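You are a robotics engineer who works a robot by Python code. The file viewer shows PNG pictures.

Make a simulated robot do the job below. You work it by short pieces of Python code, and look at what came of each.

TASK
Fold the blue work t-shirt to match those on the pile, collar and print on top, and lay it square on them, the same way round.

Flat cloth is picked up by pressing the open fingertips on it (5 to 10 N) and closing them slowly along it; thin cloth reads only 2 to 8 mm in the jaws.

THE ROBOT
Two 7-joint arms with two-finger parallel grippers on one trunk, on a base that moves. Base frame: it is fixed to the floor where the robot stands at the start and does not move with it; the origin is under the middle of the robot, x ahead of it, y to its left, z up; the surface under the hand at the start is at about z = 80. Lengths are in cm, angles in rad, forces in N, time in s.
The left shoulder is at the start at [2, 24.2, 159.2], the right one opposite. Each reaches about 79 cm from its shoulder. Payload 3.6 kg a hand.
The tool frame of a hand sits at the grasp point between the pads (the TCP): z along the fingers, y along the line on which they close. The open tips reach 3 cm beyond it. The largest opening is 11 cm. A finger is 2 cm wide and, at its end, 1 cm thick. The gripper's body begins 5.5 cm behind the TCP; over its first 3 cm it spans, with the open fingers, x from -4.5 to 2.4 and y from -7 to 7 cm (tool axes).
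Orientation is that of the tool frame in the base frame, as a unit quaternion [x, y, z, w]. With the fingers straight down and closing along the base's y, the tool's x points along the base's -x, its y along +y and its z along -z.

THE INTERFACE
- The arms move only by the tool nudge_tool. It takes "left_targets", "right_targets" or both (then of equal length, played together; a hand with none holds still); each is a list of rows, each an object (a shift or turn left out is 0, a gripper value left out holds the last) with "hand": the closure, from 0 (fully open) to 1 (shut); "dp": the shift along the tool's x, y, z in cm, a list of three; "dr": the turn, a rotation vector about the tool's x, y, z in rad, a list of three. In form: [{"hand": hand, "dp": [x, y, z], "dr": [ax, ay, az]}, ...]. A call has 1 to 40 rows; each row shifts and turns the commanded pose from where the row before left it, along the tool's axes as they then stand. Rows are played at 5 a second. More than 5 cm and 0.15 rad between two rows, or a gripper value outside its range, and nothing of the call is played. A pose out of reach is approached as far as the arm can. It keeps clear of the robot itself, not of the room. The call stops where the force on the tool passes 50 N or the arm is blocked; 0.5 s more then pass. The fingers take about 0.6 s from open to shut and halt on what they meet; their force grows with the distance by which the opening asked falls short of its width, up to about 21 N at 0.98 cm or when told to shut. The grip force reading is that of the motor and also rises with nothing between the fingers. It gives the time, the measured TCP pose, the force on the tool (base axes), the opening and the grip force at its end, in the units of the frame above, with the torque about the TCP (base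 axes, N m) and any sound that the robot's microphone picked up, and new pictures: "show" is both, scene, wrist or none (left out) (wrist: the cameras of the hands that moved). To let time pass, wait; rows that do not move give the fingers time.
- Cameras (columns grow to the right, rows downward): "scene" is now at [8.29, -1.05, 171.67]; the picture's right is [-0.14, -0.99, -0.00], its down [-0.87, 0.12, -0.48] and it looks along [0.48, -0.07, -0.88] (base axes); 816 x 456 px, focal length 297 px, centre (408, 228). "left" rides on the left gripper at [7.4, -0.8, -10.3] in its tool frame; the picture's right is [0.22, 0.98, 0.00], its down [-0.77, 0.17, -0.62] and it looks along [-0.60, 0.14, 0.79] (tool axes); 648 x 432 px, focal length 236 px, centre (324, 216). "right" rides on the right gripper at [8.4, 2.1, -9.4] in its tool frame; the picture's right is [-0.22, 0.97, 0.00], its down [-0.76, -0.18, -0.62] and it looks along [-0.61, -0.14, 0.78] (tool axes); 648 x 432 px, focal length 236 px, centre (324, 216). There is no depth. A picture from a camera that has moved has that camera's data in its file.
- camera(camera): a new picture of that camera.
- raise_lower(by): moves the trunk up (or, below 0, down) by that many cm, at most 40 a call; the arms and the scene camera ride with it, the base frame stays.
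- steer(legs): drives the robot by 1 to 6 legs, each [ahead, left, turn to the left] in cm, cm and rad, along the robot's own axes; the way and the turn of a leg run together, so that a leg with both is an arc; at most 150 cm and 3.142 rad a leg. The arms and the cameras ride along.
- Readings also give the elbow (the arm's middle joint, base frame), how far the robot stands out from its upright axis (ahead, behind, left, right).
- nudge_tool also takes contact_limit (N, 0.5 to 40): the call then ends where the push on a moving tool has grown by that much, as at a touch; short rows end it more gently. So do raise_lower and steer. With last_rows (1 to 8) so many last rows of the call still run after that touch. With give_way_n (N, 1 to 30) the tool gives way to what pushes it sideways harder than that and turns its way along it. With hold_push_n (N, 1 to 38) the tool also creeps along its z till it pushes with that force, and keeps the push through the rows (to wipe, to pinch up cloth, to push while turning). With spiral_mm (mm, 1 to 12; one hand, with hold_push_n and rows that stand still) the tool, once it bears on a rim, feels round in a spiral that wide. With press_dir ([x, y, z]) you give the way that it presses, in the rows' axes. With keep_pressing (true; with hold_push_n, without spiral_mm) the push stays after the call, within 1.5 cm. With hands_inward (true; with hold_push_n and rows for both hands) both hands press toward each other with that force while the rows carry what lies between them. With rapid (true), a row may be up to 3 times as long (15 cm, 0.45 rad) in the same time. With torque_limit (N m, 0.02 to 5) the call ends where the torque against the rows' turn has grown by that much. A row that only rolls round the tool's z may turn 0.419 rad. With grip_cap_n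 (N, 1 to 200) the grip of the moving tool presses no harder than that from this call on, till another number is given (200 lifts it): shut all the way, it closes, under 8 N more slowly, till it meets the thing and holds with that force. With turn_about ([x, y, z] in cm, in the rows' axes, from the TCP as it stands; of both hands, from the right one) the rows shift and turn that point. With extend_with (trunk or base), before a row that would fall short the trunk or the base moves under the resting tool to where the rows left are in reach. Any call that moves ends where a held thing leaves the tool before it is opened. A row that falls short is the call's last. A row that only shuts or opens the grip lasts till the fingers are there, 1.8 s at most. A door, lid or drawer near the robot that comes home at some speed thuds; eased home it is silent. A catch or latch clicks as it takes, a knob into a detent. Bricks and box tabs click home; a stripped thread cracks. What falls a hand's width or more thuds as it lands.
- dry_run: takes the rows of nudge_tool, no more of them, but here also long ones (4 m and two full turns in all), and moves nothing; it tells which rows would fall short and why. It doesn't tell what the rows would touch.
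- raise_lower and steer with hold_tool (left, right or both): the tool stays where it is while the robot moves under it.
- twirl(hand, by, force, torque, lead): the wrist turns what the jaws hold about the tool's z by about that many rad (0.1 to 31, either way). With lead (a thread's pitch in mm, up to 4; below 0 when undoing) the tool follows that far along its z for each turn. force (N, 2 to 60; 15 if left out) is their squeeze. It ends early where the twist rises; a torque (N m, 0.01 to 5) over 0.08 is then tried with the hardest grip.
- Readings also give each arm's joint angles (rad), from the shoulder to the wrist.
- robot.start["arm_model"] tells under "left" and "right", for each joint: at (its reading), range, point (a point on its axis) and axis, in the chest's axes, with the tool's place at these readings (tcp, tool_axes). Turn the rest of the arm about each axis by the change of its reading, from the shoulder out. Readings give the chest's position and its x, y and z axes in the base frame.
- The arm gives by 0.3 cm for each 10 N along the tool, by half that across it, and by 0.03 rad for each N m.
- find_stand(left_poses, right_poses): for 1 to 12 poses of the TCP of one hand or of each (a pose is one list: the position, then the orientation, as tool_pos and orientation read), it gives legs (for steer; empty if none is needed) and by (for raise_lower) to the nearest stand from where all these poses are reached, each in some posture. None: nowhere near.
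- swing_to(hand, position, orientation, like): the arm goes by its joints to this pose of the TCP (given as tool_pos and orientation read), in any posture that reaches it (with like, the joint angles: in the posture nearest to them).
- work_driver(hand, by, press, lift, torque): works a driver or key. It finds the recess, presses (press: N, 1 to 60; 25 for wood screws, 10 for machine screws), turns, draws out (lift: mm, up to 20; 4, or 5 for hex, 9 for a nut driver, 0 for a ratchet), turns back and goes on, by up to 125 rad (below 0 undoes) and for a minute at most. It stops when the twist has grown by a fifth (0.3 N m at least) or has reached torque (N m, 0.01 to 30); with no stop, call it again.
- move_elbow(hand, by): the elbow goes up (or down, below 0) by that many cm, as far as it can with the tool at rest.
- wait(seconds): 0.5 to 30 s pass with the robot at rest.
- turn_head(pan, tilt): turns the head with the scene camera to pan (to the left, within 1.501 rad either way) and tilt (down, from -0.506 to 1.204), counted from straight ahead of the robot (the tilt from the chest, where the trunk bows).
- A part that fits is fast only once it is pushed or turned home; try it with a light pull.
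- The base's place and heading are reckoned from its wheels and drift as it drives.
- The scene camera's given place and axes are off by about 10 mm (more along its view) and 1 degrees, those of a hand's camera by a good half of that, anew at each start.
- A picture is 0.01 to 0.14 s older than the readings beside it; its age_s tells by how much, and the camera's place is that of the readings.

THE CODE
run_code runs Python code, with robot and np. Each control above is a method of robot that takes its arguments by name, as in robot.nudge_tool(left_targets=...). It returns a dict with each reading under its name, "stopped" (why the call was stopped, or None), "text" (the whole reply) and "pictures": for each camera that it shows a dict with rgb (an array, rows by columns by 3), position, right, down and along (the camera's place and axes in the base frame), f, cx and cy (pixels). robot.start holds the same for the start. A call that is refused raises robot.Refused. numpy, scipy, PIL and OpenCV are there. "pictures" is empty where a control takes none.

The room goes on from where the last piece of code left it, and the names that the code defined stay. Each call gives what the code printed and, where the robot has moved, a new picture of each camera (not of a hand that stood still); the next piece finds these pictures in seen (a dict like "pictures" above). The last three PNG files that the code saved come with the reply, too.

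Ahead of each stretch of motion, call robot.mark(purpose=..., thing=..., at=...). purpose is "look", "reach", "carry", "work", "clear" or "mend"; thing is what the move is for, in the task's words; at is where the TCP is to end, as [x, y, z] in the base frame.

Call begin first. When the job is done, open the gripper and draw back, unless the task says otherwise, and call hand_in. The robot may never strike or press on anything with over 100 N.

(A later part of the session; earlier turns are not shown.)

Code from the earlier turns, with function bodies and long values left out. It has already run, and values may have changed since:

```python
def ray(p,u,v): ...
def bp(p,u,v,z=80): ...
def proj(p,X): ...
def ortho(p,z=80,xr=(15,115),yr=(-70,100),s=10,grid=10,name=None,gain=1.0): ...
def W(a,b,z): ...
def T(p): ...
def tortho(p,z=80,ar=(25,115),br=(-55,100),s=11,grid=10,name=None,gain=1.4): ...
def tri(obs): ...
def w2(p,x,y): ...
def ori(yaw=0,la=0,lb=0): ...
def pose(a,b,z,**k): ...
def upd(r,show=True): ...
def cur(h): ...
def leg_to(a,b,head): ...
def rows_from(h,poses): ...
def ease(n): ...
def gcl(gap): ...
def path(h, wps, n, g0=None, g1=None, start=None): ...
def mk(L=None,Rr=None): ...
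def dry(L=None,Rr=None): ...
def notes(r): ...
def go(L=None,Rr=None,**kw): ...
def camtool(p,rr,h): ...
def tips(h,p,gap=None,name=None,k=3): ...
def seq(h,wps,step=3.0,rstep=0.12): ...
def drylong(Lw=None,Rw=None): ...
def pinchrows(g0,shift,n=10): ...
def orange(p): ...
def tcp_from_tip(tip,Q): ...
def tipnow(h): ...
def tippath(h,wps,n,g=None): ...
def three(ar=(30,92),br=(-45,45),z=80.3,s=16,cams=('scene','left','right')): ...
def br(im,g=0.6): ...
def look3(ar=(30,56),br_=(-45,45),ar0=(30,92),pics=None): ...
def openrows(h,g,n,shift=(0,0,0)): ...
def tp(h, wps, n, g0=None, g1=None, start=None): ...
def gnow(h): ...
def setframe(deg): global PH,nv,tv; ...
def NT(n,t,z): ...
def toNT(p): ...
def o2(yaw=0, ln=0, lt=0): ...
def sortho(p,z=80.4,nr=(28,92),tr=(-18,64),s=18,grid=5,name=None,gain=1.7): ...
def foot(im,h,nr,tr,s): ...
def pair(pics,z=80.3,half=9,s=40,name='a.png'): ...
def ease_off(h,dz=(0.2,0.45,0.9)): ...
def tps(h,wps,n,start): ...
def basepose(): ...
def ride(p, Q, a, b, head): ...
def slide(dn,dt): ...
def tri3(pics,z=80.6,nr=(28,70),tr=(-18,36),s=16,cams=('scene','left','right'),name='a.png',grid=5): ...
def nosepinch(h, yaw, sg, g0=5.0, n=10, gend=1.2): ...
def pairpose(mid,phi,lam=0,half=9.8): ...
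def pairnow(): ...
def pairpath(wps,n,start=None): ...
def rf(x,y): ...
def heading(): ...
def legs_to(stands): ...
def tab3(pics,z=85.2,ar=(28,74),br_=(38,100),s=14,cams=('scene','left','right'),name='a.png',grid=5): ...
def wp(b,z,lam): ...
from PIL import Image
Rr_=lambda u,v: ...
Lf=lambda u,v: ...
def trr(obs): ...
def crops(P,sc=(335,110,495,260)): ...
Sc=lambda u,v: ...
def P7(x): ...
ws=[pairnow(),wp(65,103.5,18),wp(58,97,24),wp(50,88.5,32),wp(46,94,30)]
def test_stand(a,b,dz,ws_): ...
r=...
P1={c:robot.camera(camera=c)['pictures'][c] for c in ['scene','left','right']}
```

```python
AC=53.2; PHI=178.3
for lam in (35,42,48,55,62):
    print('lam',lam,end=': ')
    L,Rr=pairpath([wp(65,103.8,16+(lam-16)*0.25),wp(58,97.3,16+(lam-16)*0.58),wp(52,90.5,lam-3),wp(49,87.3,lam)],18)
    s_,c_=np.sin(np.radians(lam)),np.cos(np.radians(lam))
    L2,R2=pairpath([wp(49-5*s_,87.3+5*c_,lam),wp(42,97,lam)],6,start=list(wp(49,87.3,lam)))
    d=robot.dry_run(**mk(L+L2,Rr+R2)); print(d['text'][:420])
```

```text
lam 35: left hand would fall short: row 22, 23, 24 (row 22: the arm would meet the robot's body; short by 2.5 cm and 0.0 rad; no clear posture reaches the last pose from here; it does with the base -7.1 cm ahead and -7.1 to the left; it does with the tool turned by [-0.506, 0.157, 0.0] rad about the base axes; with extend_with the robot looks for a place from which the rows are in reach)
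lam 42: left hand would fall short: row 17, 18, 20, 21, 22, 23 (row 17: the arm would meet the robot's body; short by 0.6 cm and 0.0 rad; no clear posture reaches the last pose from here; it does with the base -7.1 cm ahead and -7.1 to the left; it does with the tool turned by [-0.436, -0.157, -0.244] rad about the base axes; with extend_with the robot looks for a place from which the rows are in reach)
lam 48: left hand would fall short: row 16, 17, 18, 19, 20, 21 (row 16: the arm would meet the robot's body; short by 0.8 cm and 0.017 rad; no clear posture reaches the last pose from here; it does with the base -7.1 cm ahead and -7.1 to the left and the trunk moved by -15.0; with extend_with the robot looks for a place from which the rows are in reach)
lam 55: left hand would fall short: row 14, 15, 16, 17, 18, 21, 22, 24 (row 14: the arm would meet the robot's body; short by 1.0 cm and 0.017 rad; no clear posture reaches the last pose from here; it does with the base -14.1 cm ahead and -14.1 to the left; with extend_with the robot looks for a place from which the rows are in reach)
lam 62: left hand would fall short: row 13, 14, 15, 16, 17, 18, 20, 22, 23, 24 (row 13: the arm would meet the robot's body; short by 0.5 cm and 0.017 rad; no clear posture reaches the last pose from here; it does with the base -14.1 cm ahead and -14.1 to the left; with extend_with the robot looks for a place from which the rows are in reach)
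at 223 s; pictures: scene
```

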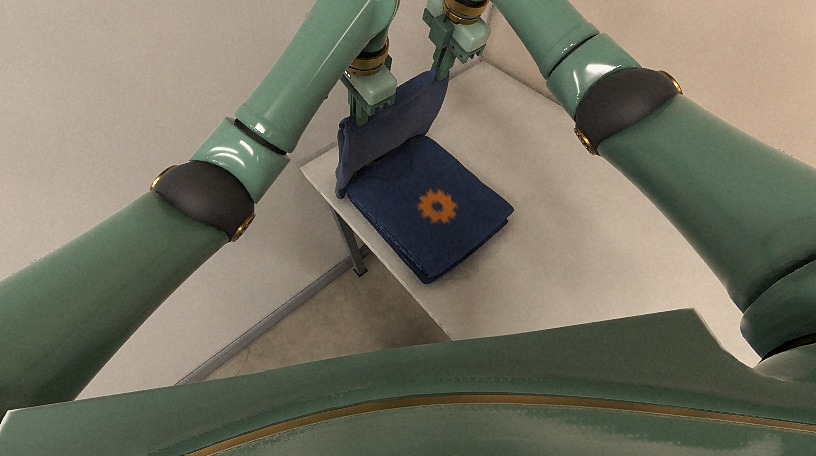

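```python
L,Rr=pairpath([wp(65,103.6,20),wp(58.5,97.3,27),wp(53,90.3,33)],16)
L2,R2=pairpath([wp(49.8,87.4,36)],4,start=list(wp(53,90.3,33)))
L3,R3=pairpath([wp(46.8,91.5,36),wp(46.5,99,20)],8,start=list(wp(49.8,87.4,36)))
d=dry(L+L2+L3,Rr+R2+R3)
d=dry(L,Rr)
if 'every row' in d['text']:
    robot.mark(purpose='carry',thing='folded blue t-shirt',at=[float(x) for x in L[-1][0]])
    r=go(L,Rr,show='both'); P=r['pictures']; print(pairnow())
    tab3(P,z=86.3)
    br(Image.fromarray(P['scene']['rgb']),0.55).crop((320,90,560,310)).resize((1200,1100),Image.LANCZOS).save('b.png')
```

```text
every row is in reach
every row is in reach
stopped None t 226.7 base [20.84, 20.96, 0.713] T [14.6 25.7] chest [22.34, 22.33, 132.24] out [51.0, 30.0, 31.0, 51.0]
  left abz [43.12 51.72 92.87] zaxis [ 0.01  0.54 -0.84] F [-2.1 -0.8 -0.7] gap 0.73 grip 13.1 elbow [ 17.  55. 112.] q [ 0.85 -0.24 -1.55  1.28  1.13 -2.3   1.3 ]
  right abz [62.69 51.03 92.81] zaxis [ 0.02  0.54 -0.84] F [ 0.2  0.7 -0.4] gap 0.73 grip 19.0 elbow [ 58.  12. 109.] q [ 0.32  0.71 -0.5   1.76  1.12 -1.25 -1.29]
  >> left joints allow a turn about the tool's z of: [4.363, -1.047]
  >> right joints allow a turn about the tool's z of: [4.189, -1.92]
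[ 52.95619351  53.00947382  90.32261591 177.99863275  32.95120993
   9.80040039]
at 228 s; pictures: scene, right, left, a.png, b.png
```

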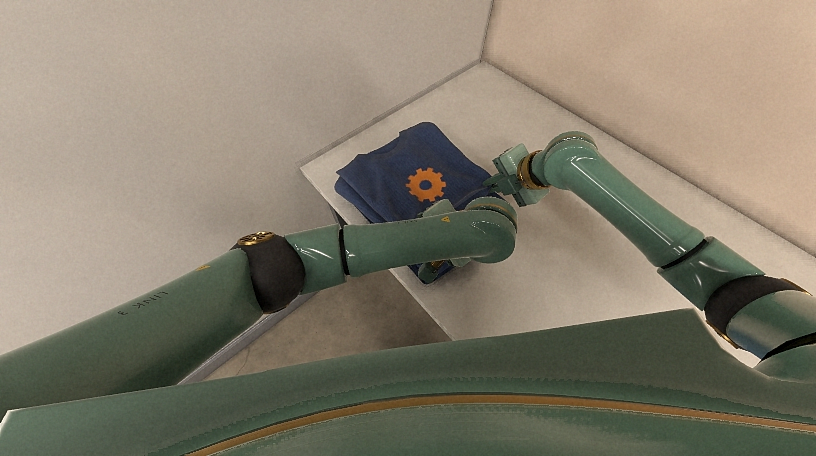

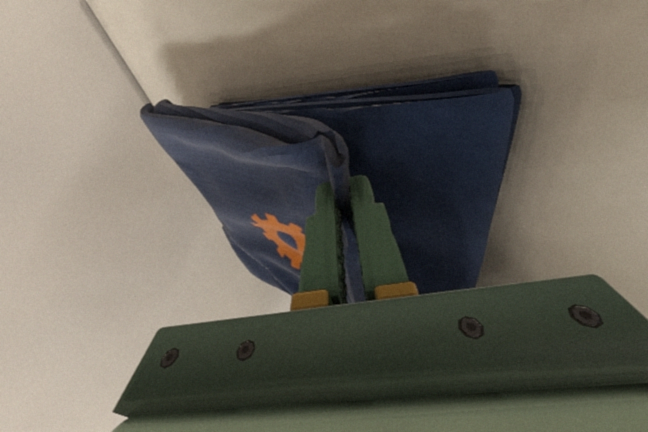

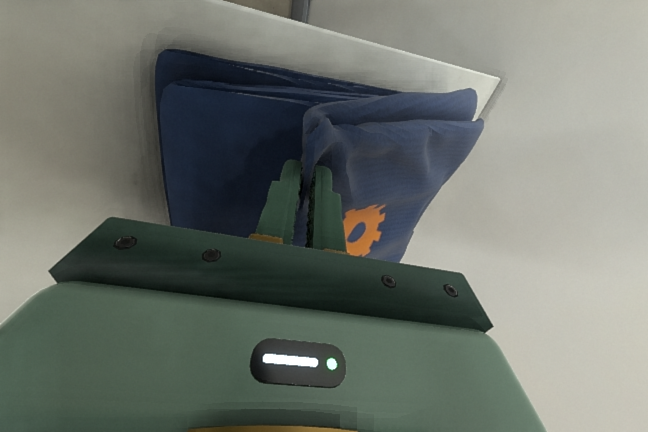

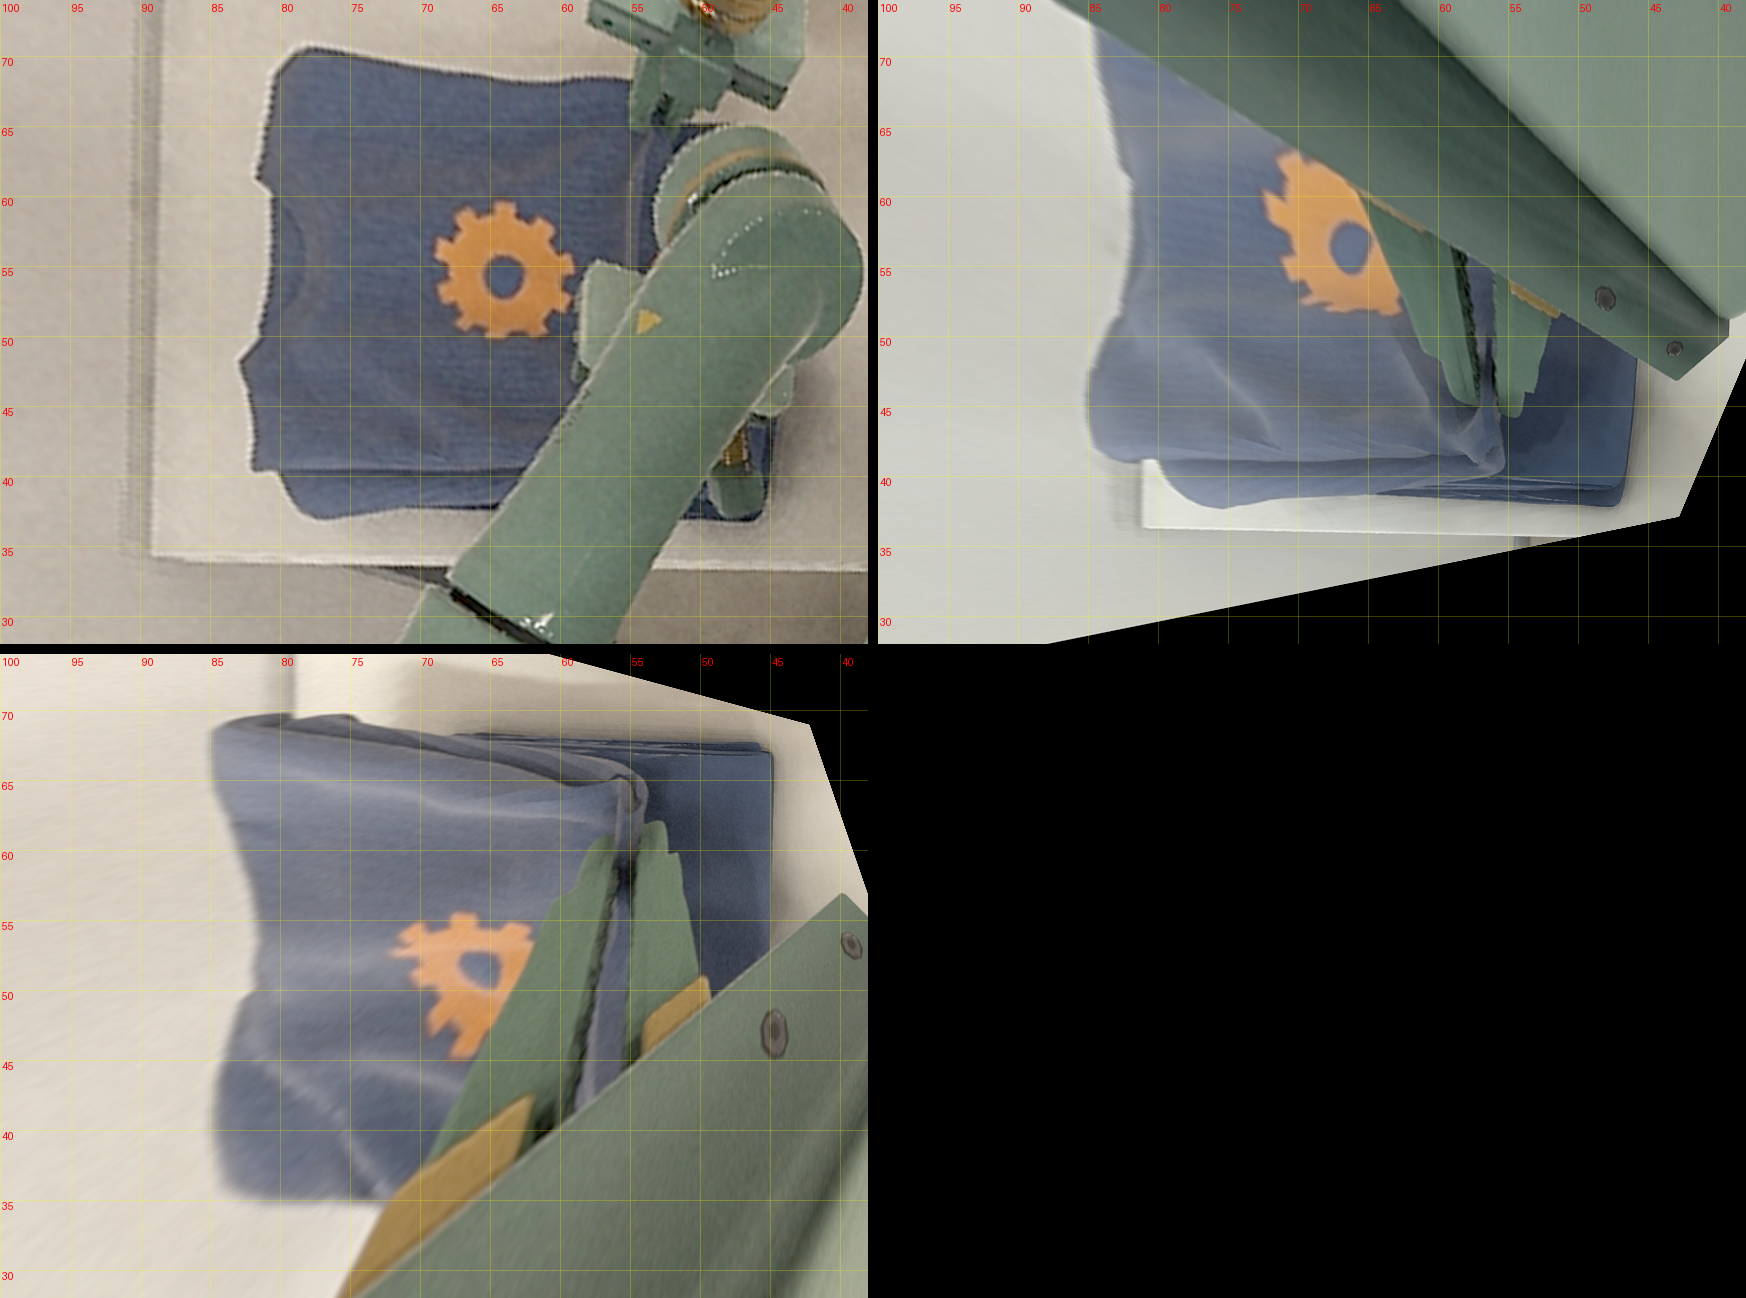

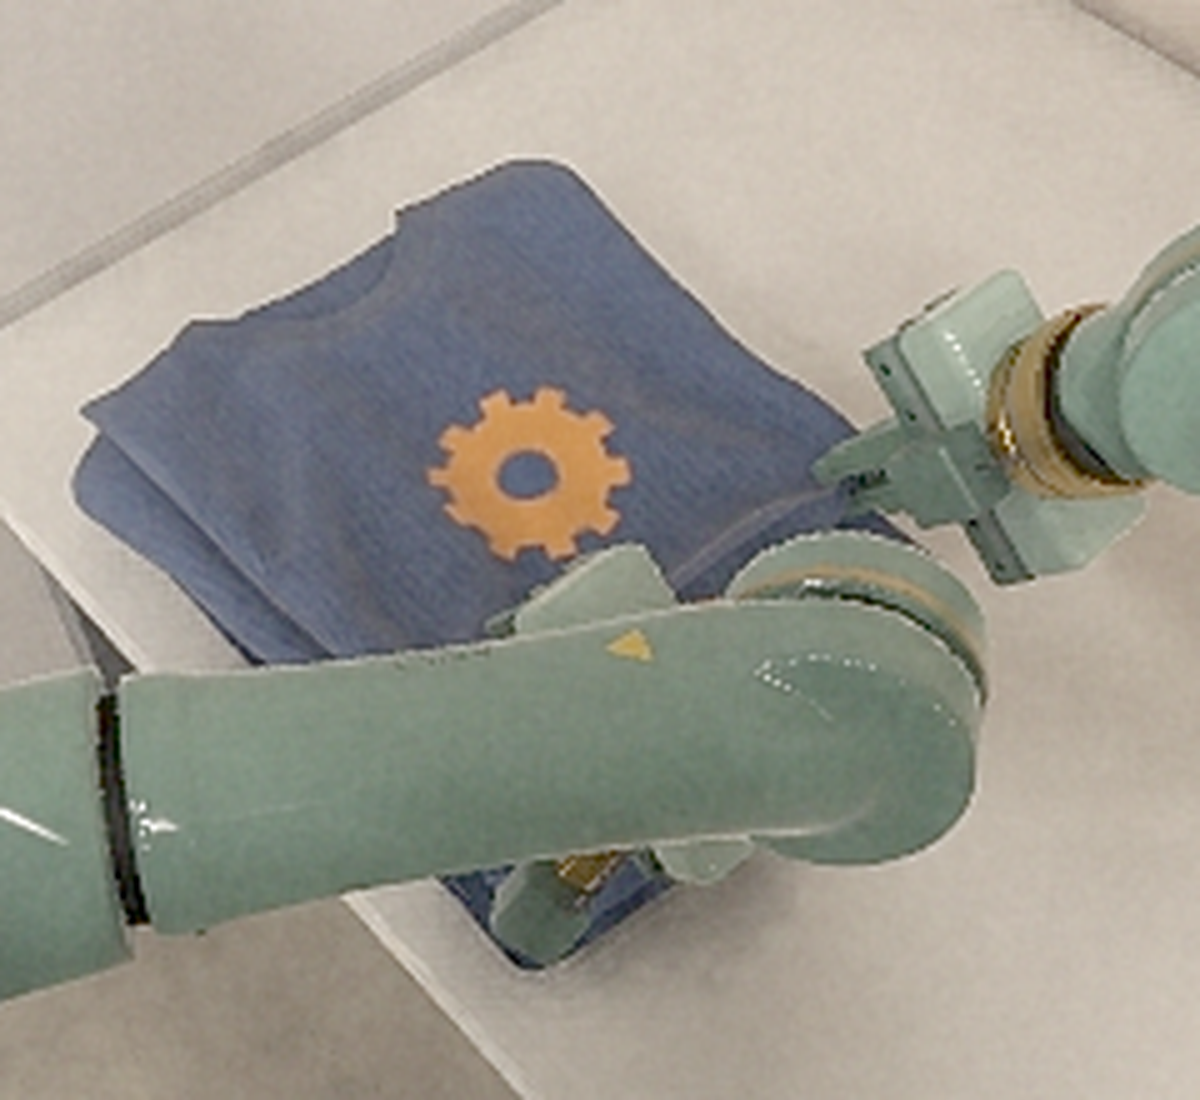

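```python
S2=lambda u,v:(P['scene'],320+u/5,90+v/5)
def fromrect(cam,a,b,z=86.3,PP=None):
    PP=PP or P; uv=proj(PP[cam],W(a,b,z)); return (PP[cam],float(uv[0]),float(uv[1]))
print('print',trr([S2(528,474),fromrect('left',56.3,66.3),fromrect('right',51.7,65.7)]))
print('pile print (before)',trr([fromrect('scene',52.6,58.2,85.2,P1),fromrect('left',53.1,59.1,85.2,P1),fromrect('right',53.7,58.2,85.2,P1)]))
br(Image.fromarray(P['left']['rgb']),0.55).crop((140,30,520,270)).resize((1520,960),Image.LANCZOS).save('b.png')
br(Image.fromarray(P['right']['rgb']),0.5).crop((130,55,540,310)).resize((1640,1020),Image.LANCZOS).save('c.png')
for k in P: print(k,np.round(T(P[k]['position']),1))
```

```text
print (array([53.6, 63.5, 87.9]), [[-0.2, -1.1], [-2.8, -1.4], [-0.8, 1.4]])
pile print (before) (array([53.3, 58.5, 84.4]), [[0.9, -0.6], [-3.6, -1.5], [-4.1, 0.3]])
scene [ 21.5  34.1 144.7]
right [70.6 44.9 99.6]
left [ 35.5  46.  101.2]
at 228 s; pictures: b.png, c.png
```

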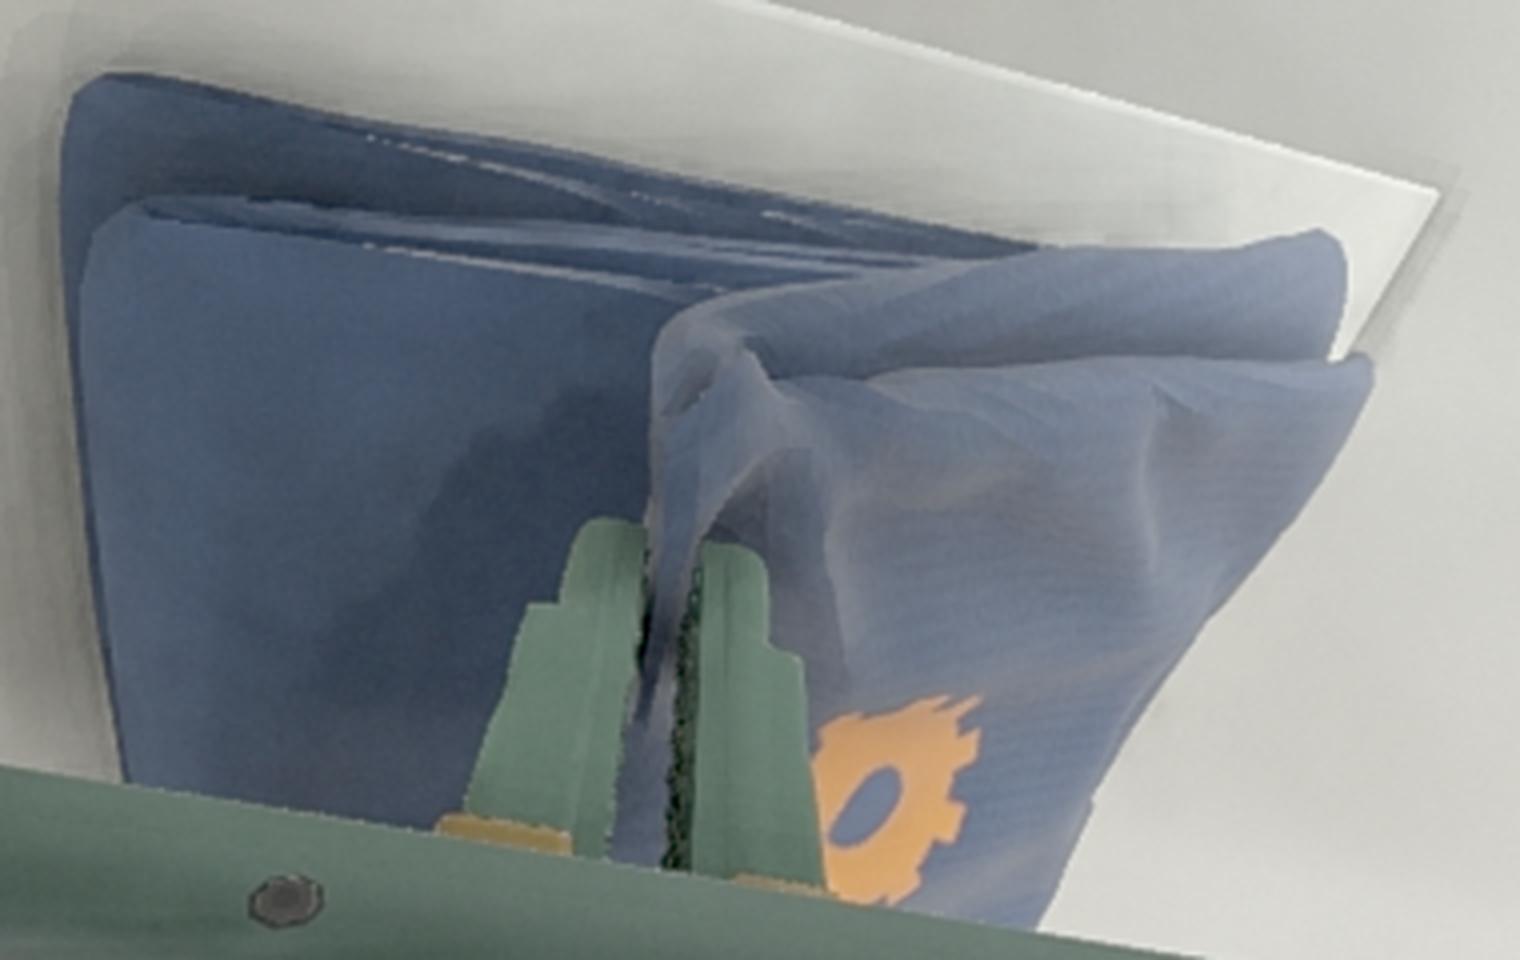

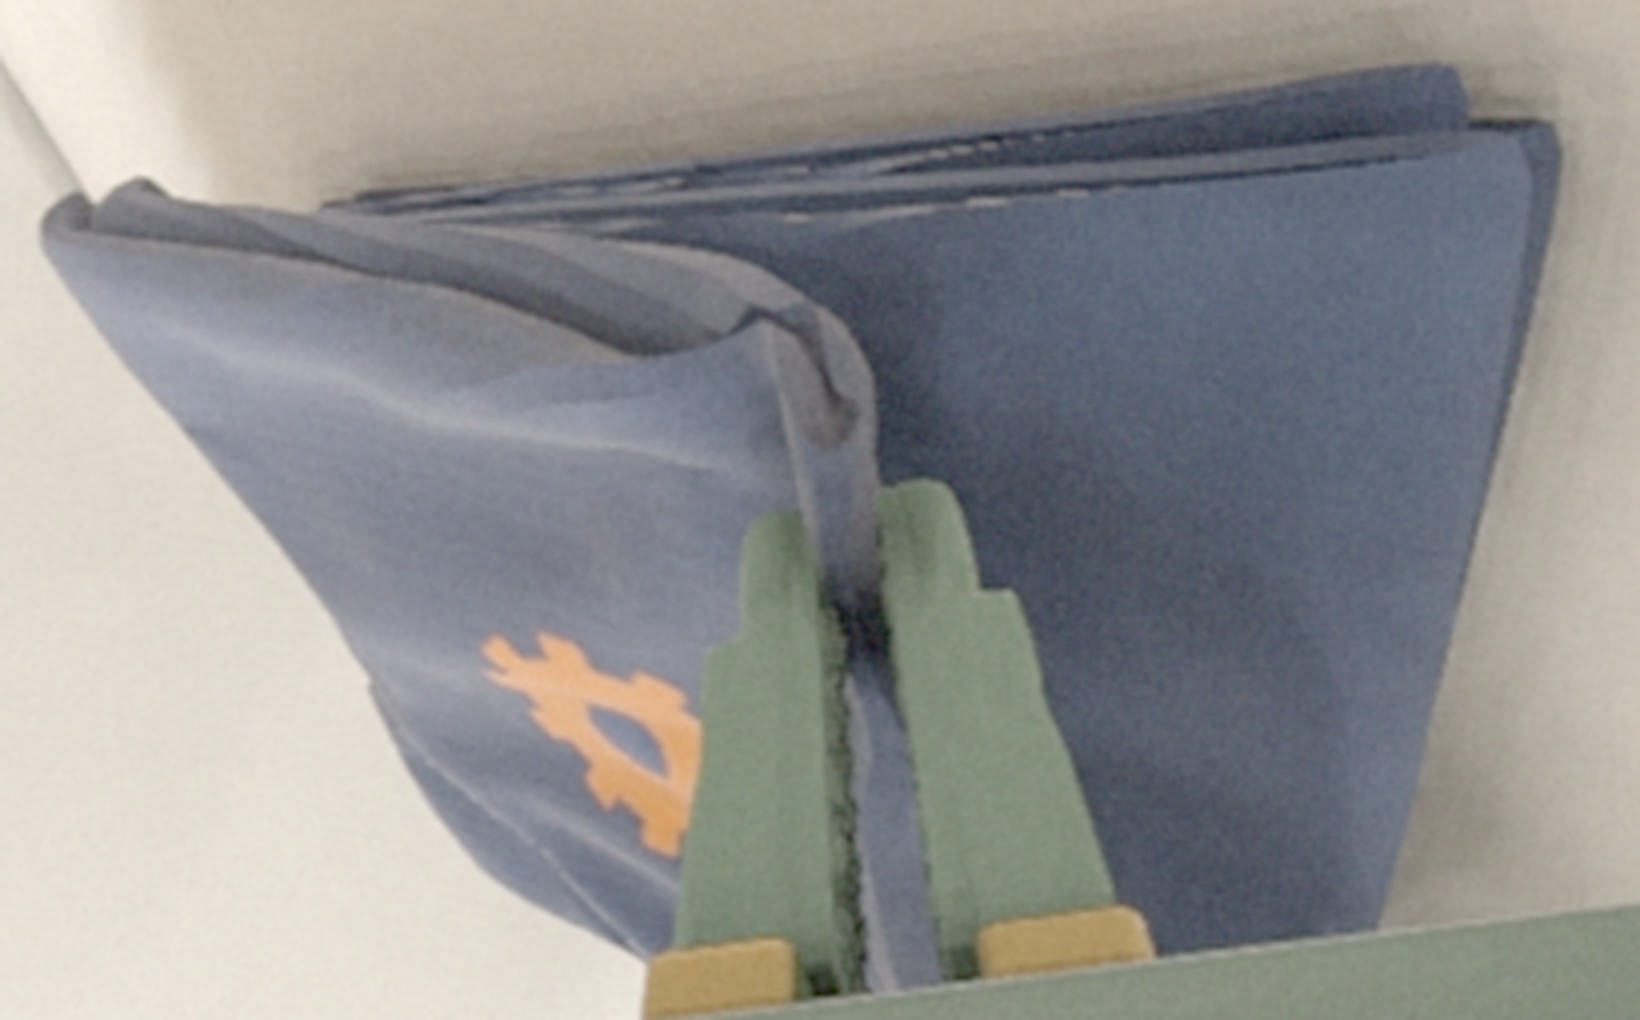

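```python
PHI=179.0
L,Rr=pairpath([wp(50.8,88.6,35),wp(49.2,87.6,36)],6); d=dry(L,Rr)
if 'every row' in d['text']:
    robot.mark(purpose='carry',thing='folded blue t-shirt',at=[float(x) for x in L[-1][0]])
    r=go(L,Rr,show='both',contact_limit=8); P=r['pictures']; print(pairnow())
    tab3(P,z=87.3)
    br(Image.fromarray(P['left']['rgb']),0.55).crop((140,30,520,270)).resize((1520,960),Image.LANCZOS).save('b.png')
    br(Image.fromarray(P['right']['rgb']),0.5).crop((130,55,540,310)).resize((1640,1020),Image.LANCZOS).save('c.png')
```

```text
every row is in reach
stopped None t 232.8 base [20.84, 20.96, 0.713] T [14.6 25.7] chest [22.33, 22.37, 132.27] out [48.0, 30.0, 31.0, 53.0]
  left abz [43.   47.61 89.93] zaxis [ 0.01  0.59 -0.81] F [0.5 1.1 0.6] gap 0.73 grip 13.2 elbow [ 20.  52. 114.] q [ 0.93 -0.37 -1.84  1.14  1.24 -2.17  1.45]
  right abz [62.66 47.26 90.05] zaxis [ 0.01  0.59 -0.81] F [-0.5  1.1  0.6] gap 0.73 grip 19.2 elbow [ 57.   8. 110.] q [ 0.16  0.78 -0.46  1.78  1.1  -1.03 -1.43]
  >> left joints allow a turn about the tool's z of: [4.363, -0.349]
  >> right joints allow a turn about the tool's z of: [4.538, -1.745]
[ 52.86144198  49.20713972  87.56868125 178.97186534  36.18569008
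   9.82765838]
at 233 s; pictures: scene, right, left, a.png, b.png, c.png
```

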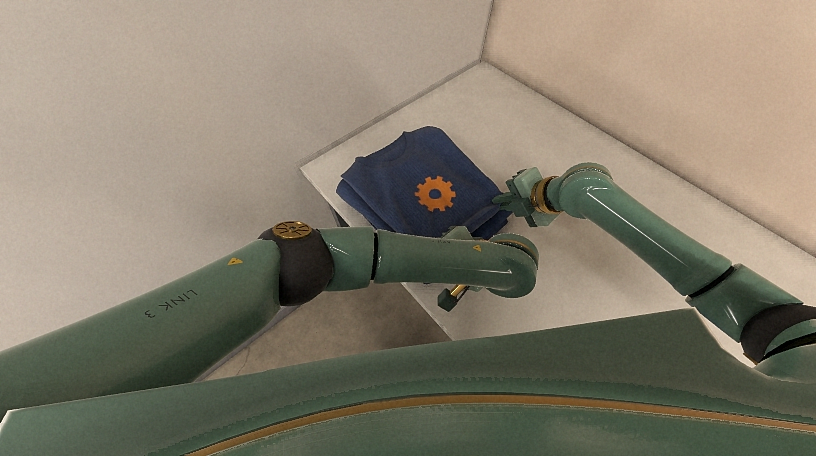

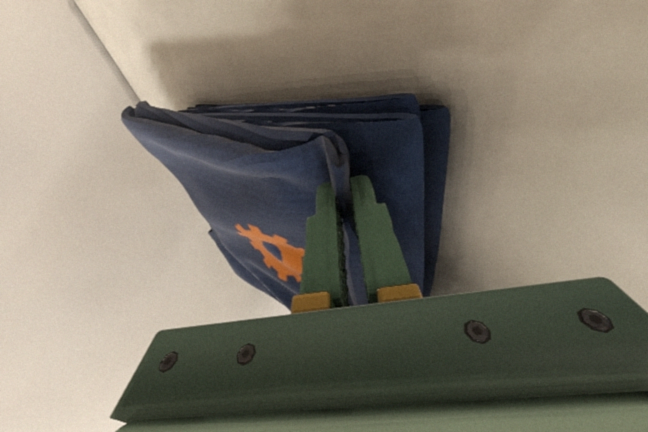

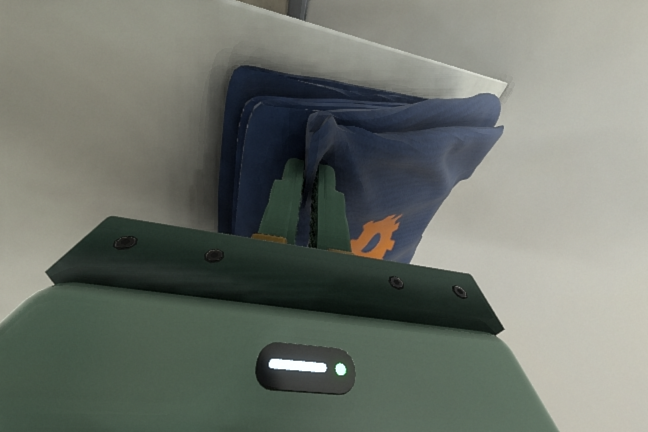

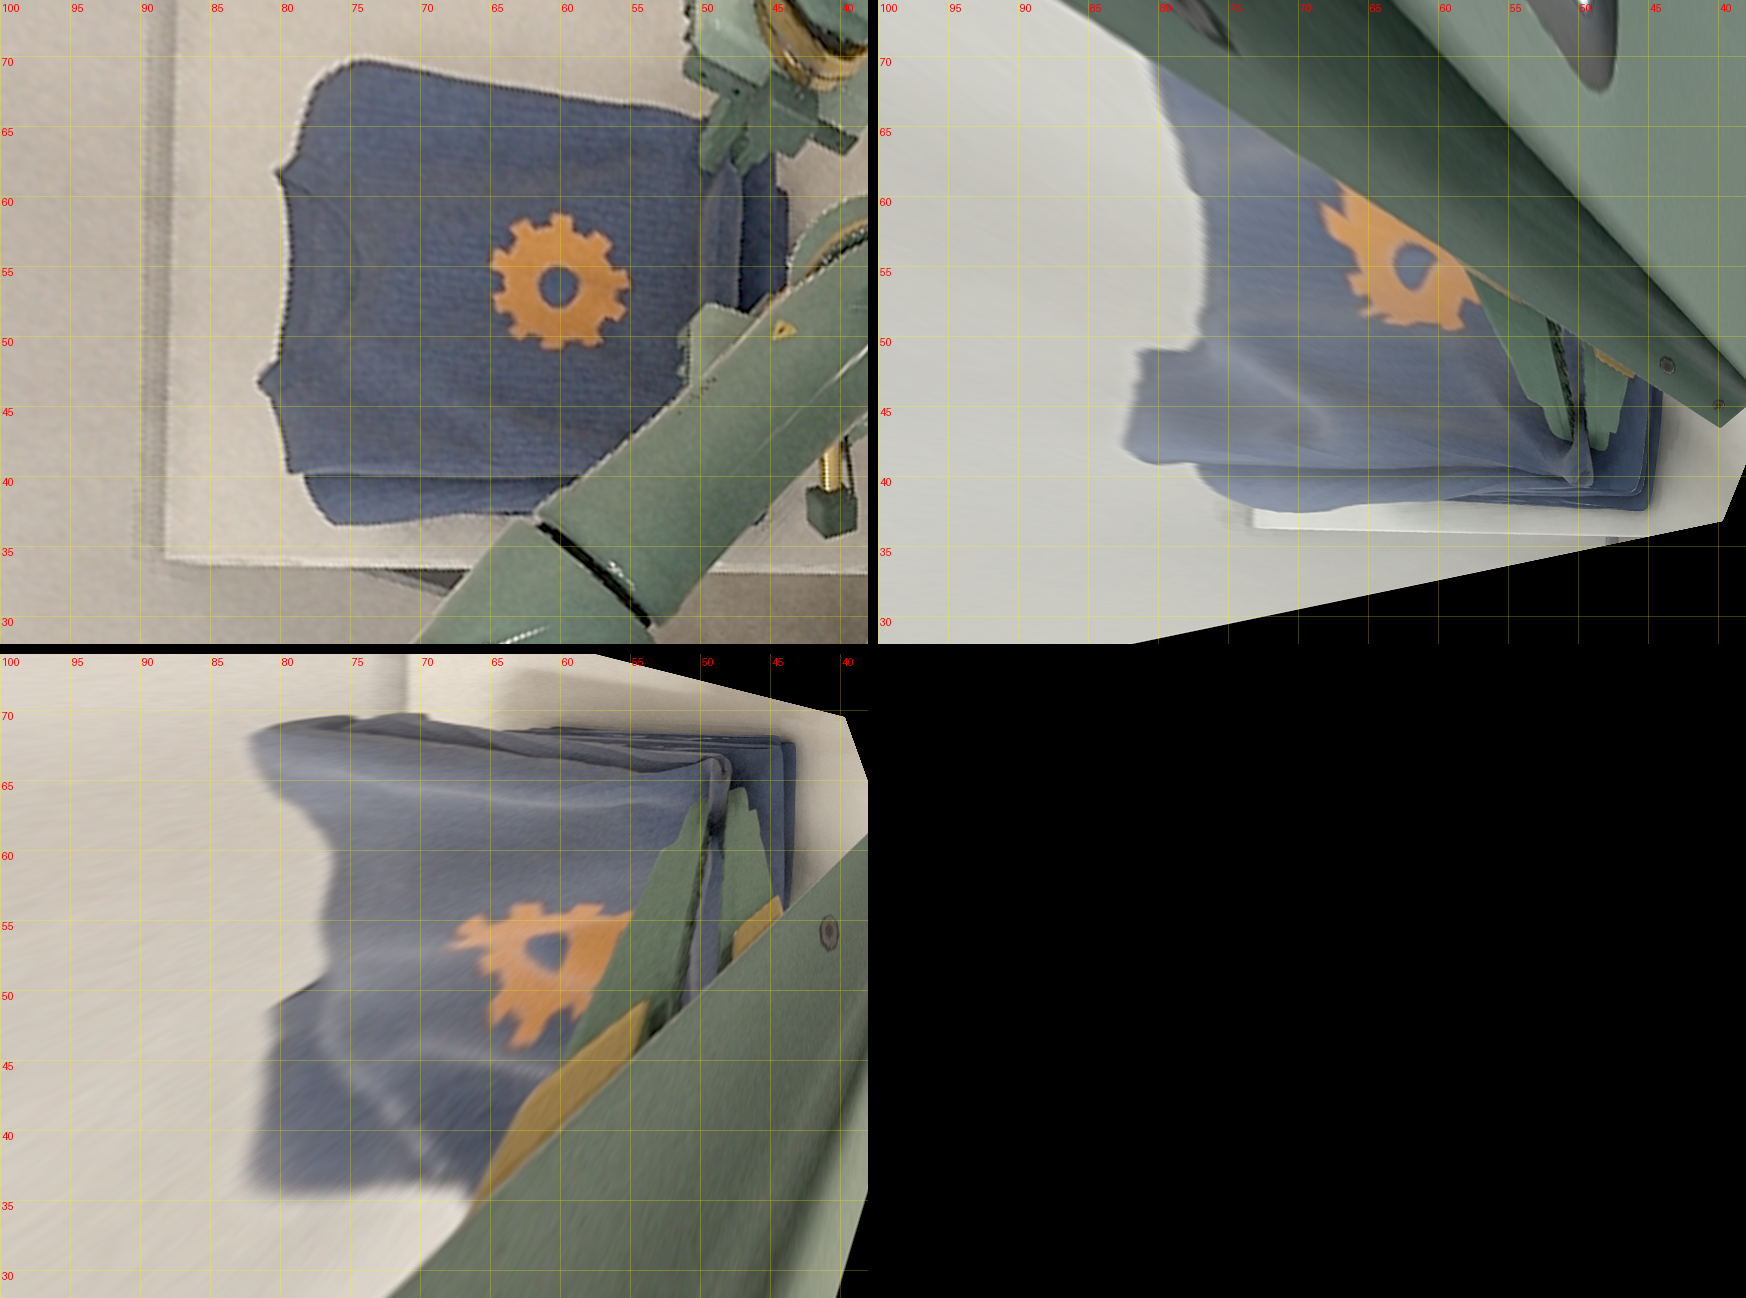

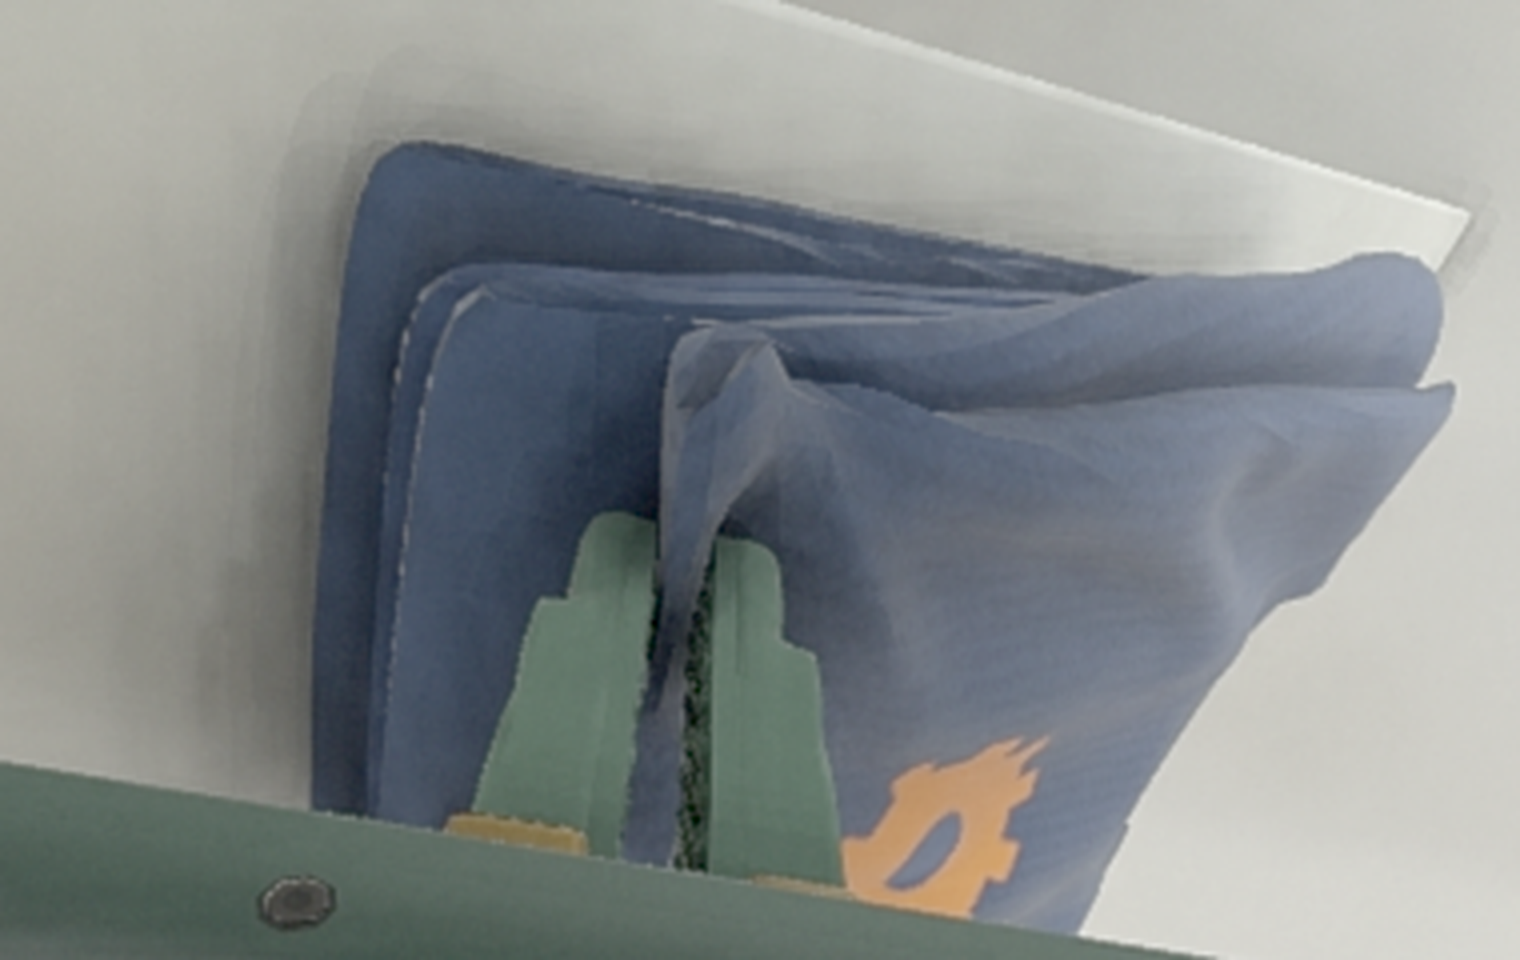

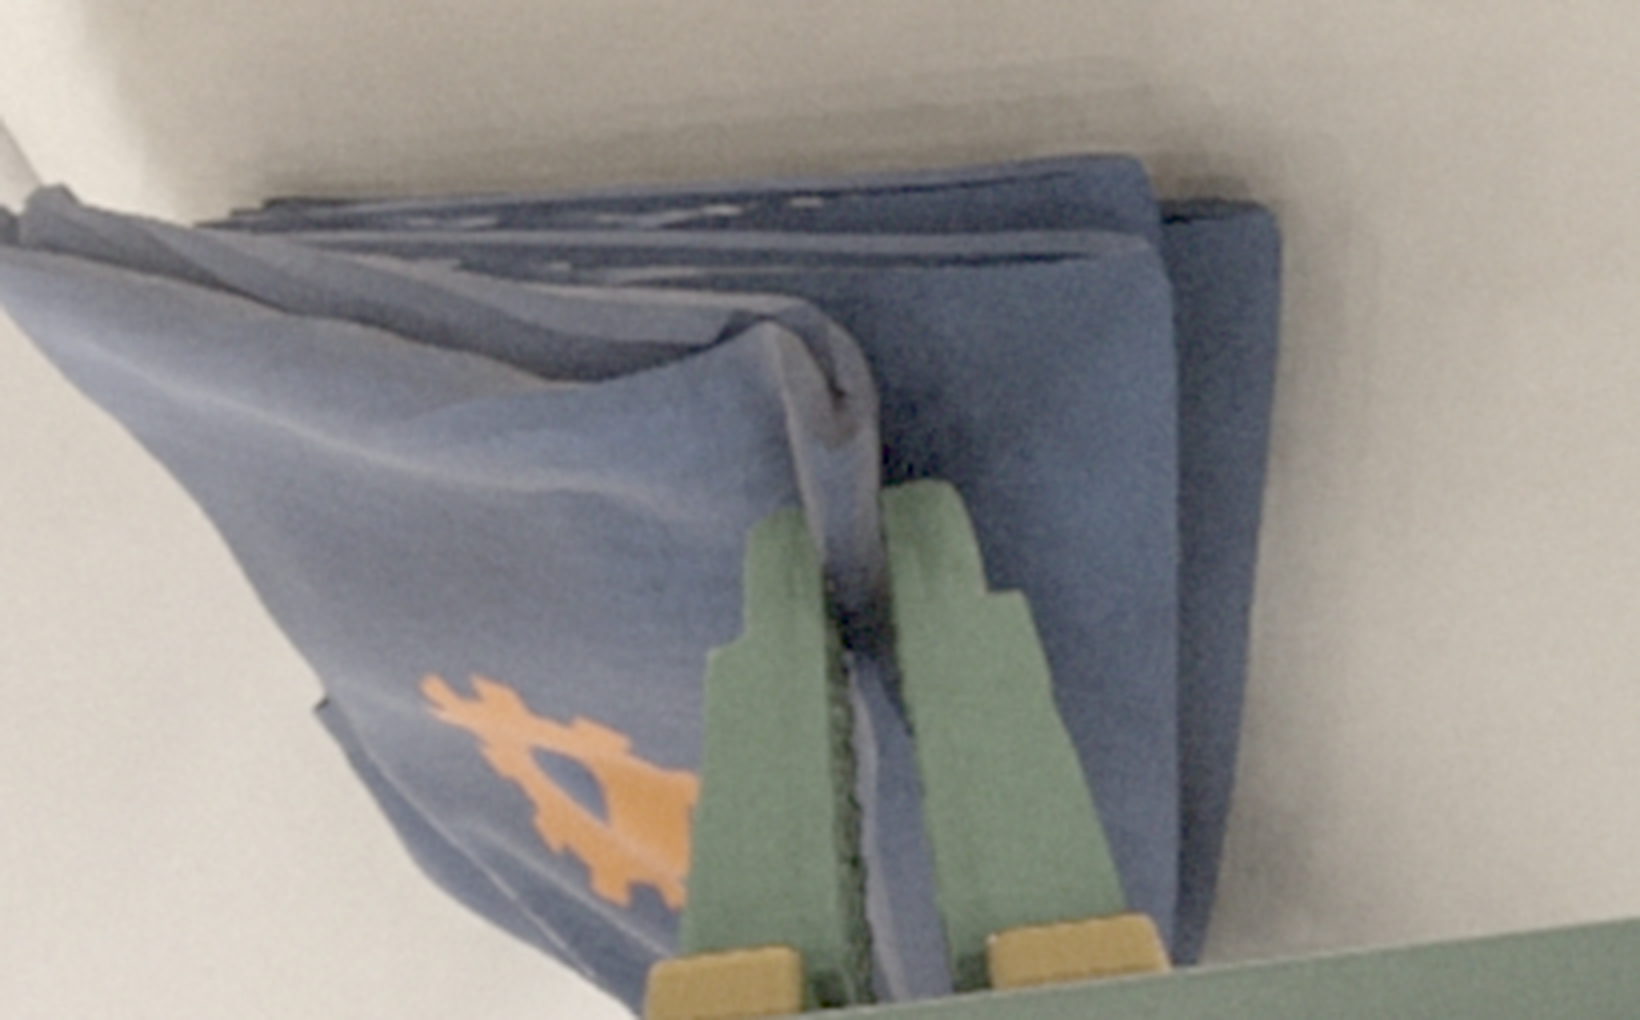

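```python
st=pairnow()
w1=wp(49.7,88.5,36)
La,Ra=pairpath([w1],3)
g0=gcl(0.73); g1=gcl(3.6)
ga=[gcl(1.6),gcl(2.7),gcl(3.6)]
La=[(p,Q,g) for (p,Q,_),g in zip(La,ga)]; Ra=[(p,Q,g) for (p,Q,_),g in zip(Ra,ga)]
Lb,Rb=pairpath([wp(46.7,91.3,36),wp(46.3,95,29),wp(47,100,18)],11,start=list(w1))
gb=[g1]*5+list(np.linspace(g1,gcl(6),7)[1:])
Lb=[(p,Q,float(g)) for (p,Q,_),g in zip(Lb,gb)]; Rb=[(p,Q,float(g)) for (p,Q,_),g in zip(Rb,gb)]
d=dry(La+Lb,Ra+Rb)
if 'every row' in d['text']:
    robot.mark(purpose='clear',thing='folded blue t-shirt',at=[float(x) for x in Lb[-1][0]])
    r=go(La+Lb,Ra+Rb,show='both'); P=r['pictures']; print(pairnow())
    tab3(P,z=87.3)
    br(Image.fromarray(P['left']['rgb']),0.55).crop((140,0,560,270)).resize((1470,945),Image.LANCZOS).save('b.png')
    br(Image.fromarray(P['right']['rgb']),0.5).crop((90,20,510,310)).resize((1470,1015),Image.LANCZOS).save('c.png')
```

```text
every row is in reach
stopped None t 236.1 base [20.84, 20.96, 0.713] T [14.6 25.7] chest [22.33, 22.35, 132.27] out [48.0, 30.0, 31.0, 56.0]
  left abz [ 42.99  46.32 102.88] zaxis [ 0.01  0.31 -0.95] F [0.4 0.2 0.3] gap 5.99 grip 0.1 elbow [ 20.  58. 119.] q [ 1.14 -0.25 -1.53  1.52  1.8  -2.44  1.63]
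  right abz [ 62.66  45.93 102.88] zaxis [ 0.01  0.31 -0.95] F [-0.1 -0.1  0.6] gap 6.05 grip 0.0 elbow [ 63.  12. 116.] q [ 0.56  0.94 -0.6   2.    1.59 -1.79 -0.88]
  >> left joints allow a turn about the tool's z of: [4.712, -1.396]
  >> right joints allow a turn about the tool's z of: [3.84, -2.094]
[ 52.84412404  47.04315861 100.02445134 178.82906885  17.85209898
   9.83412539]
at 236 s; pictures: scene, right, left, a.png, b.png, c.png
```

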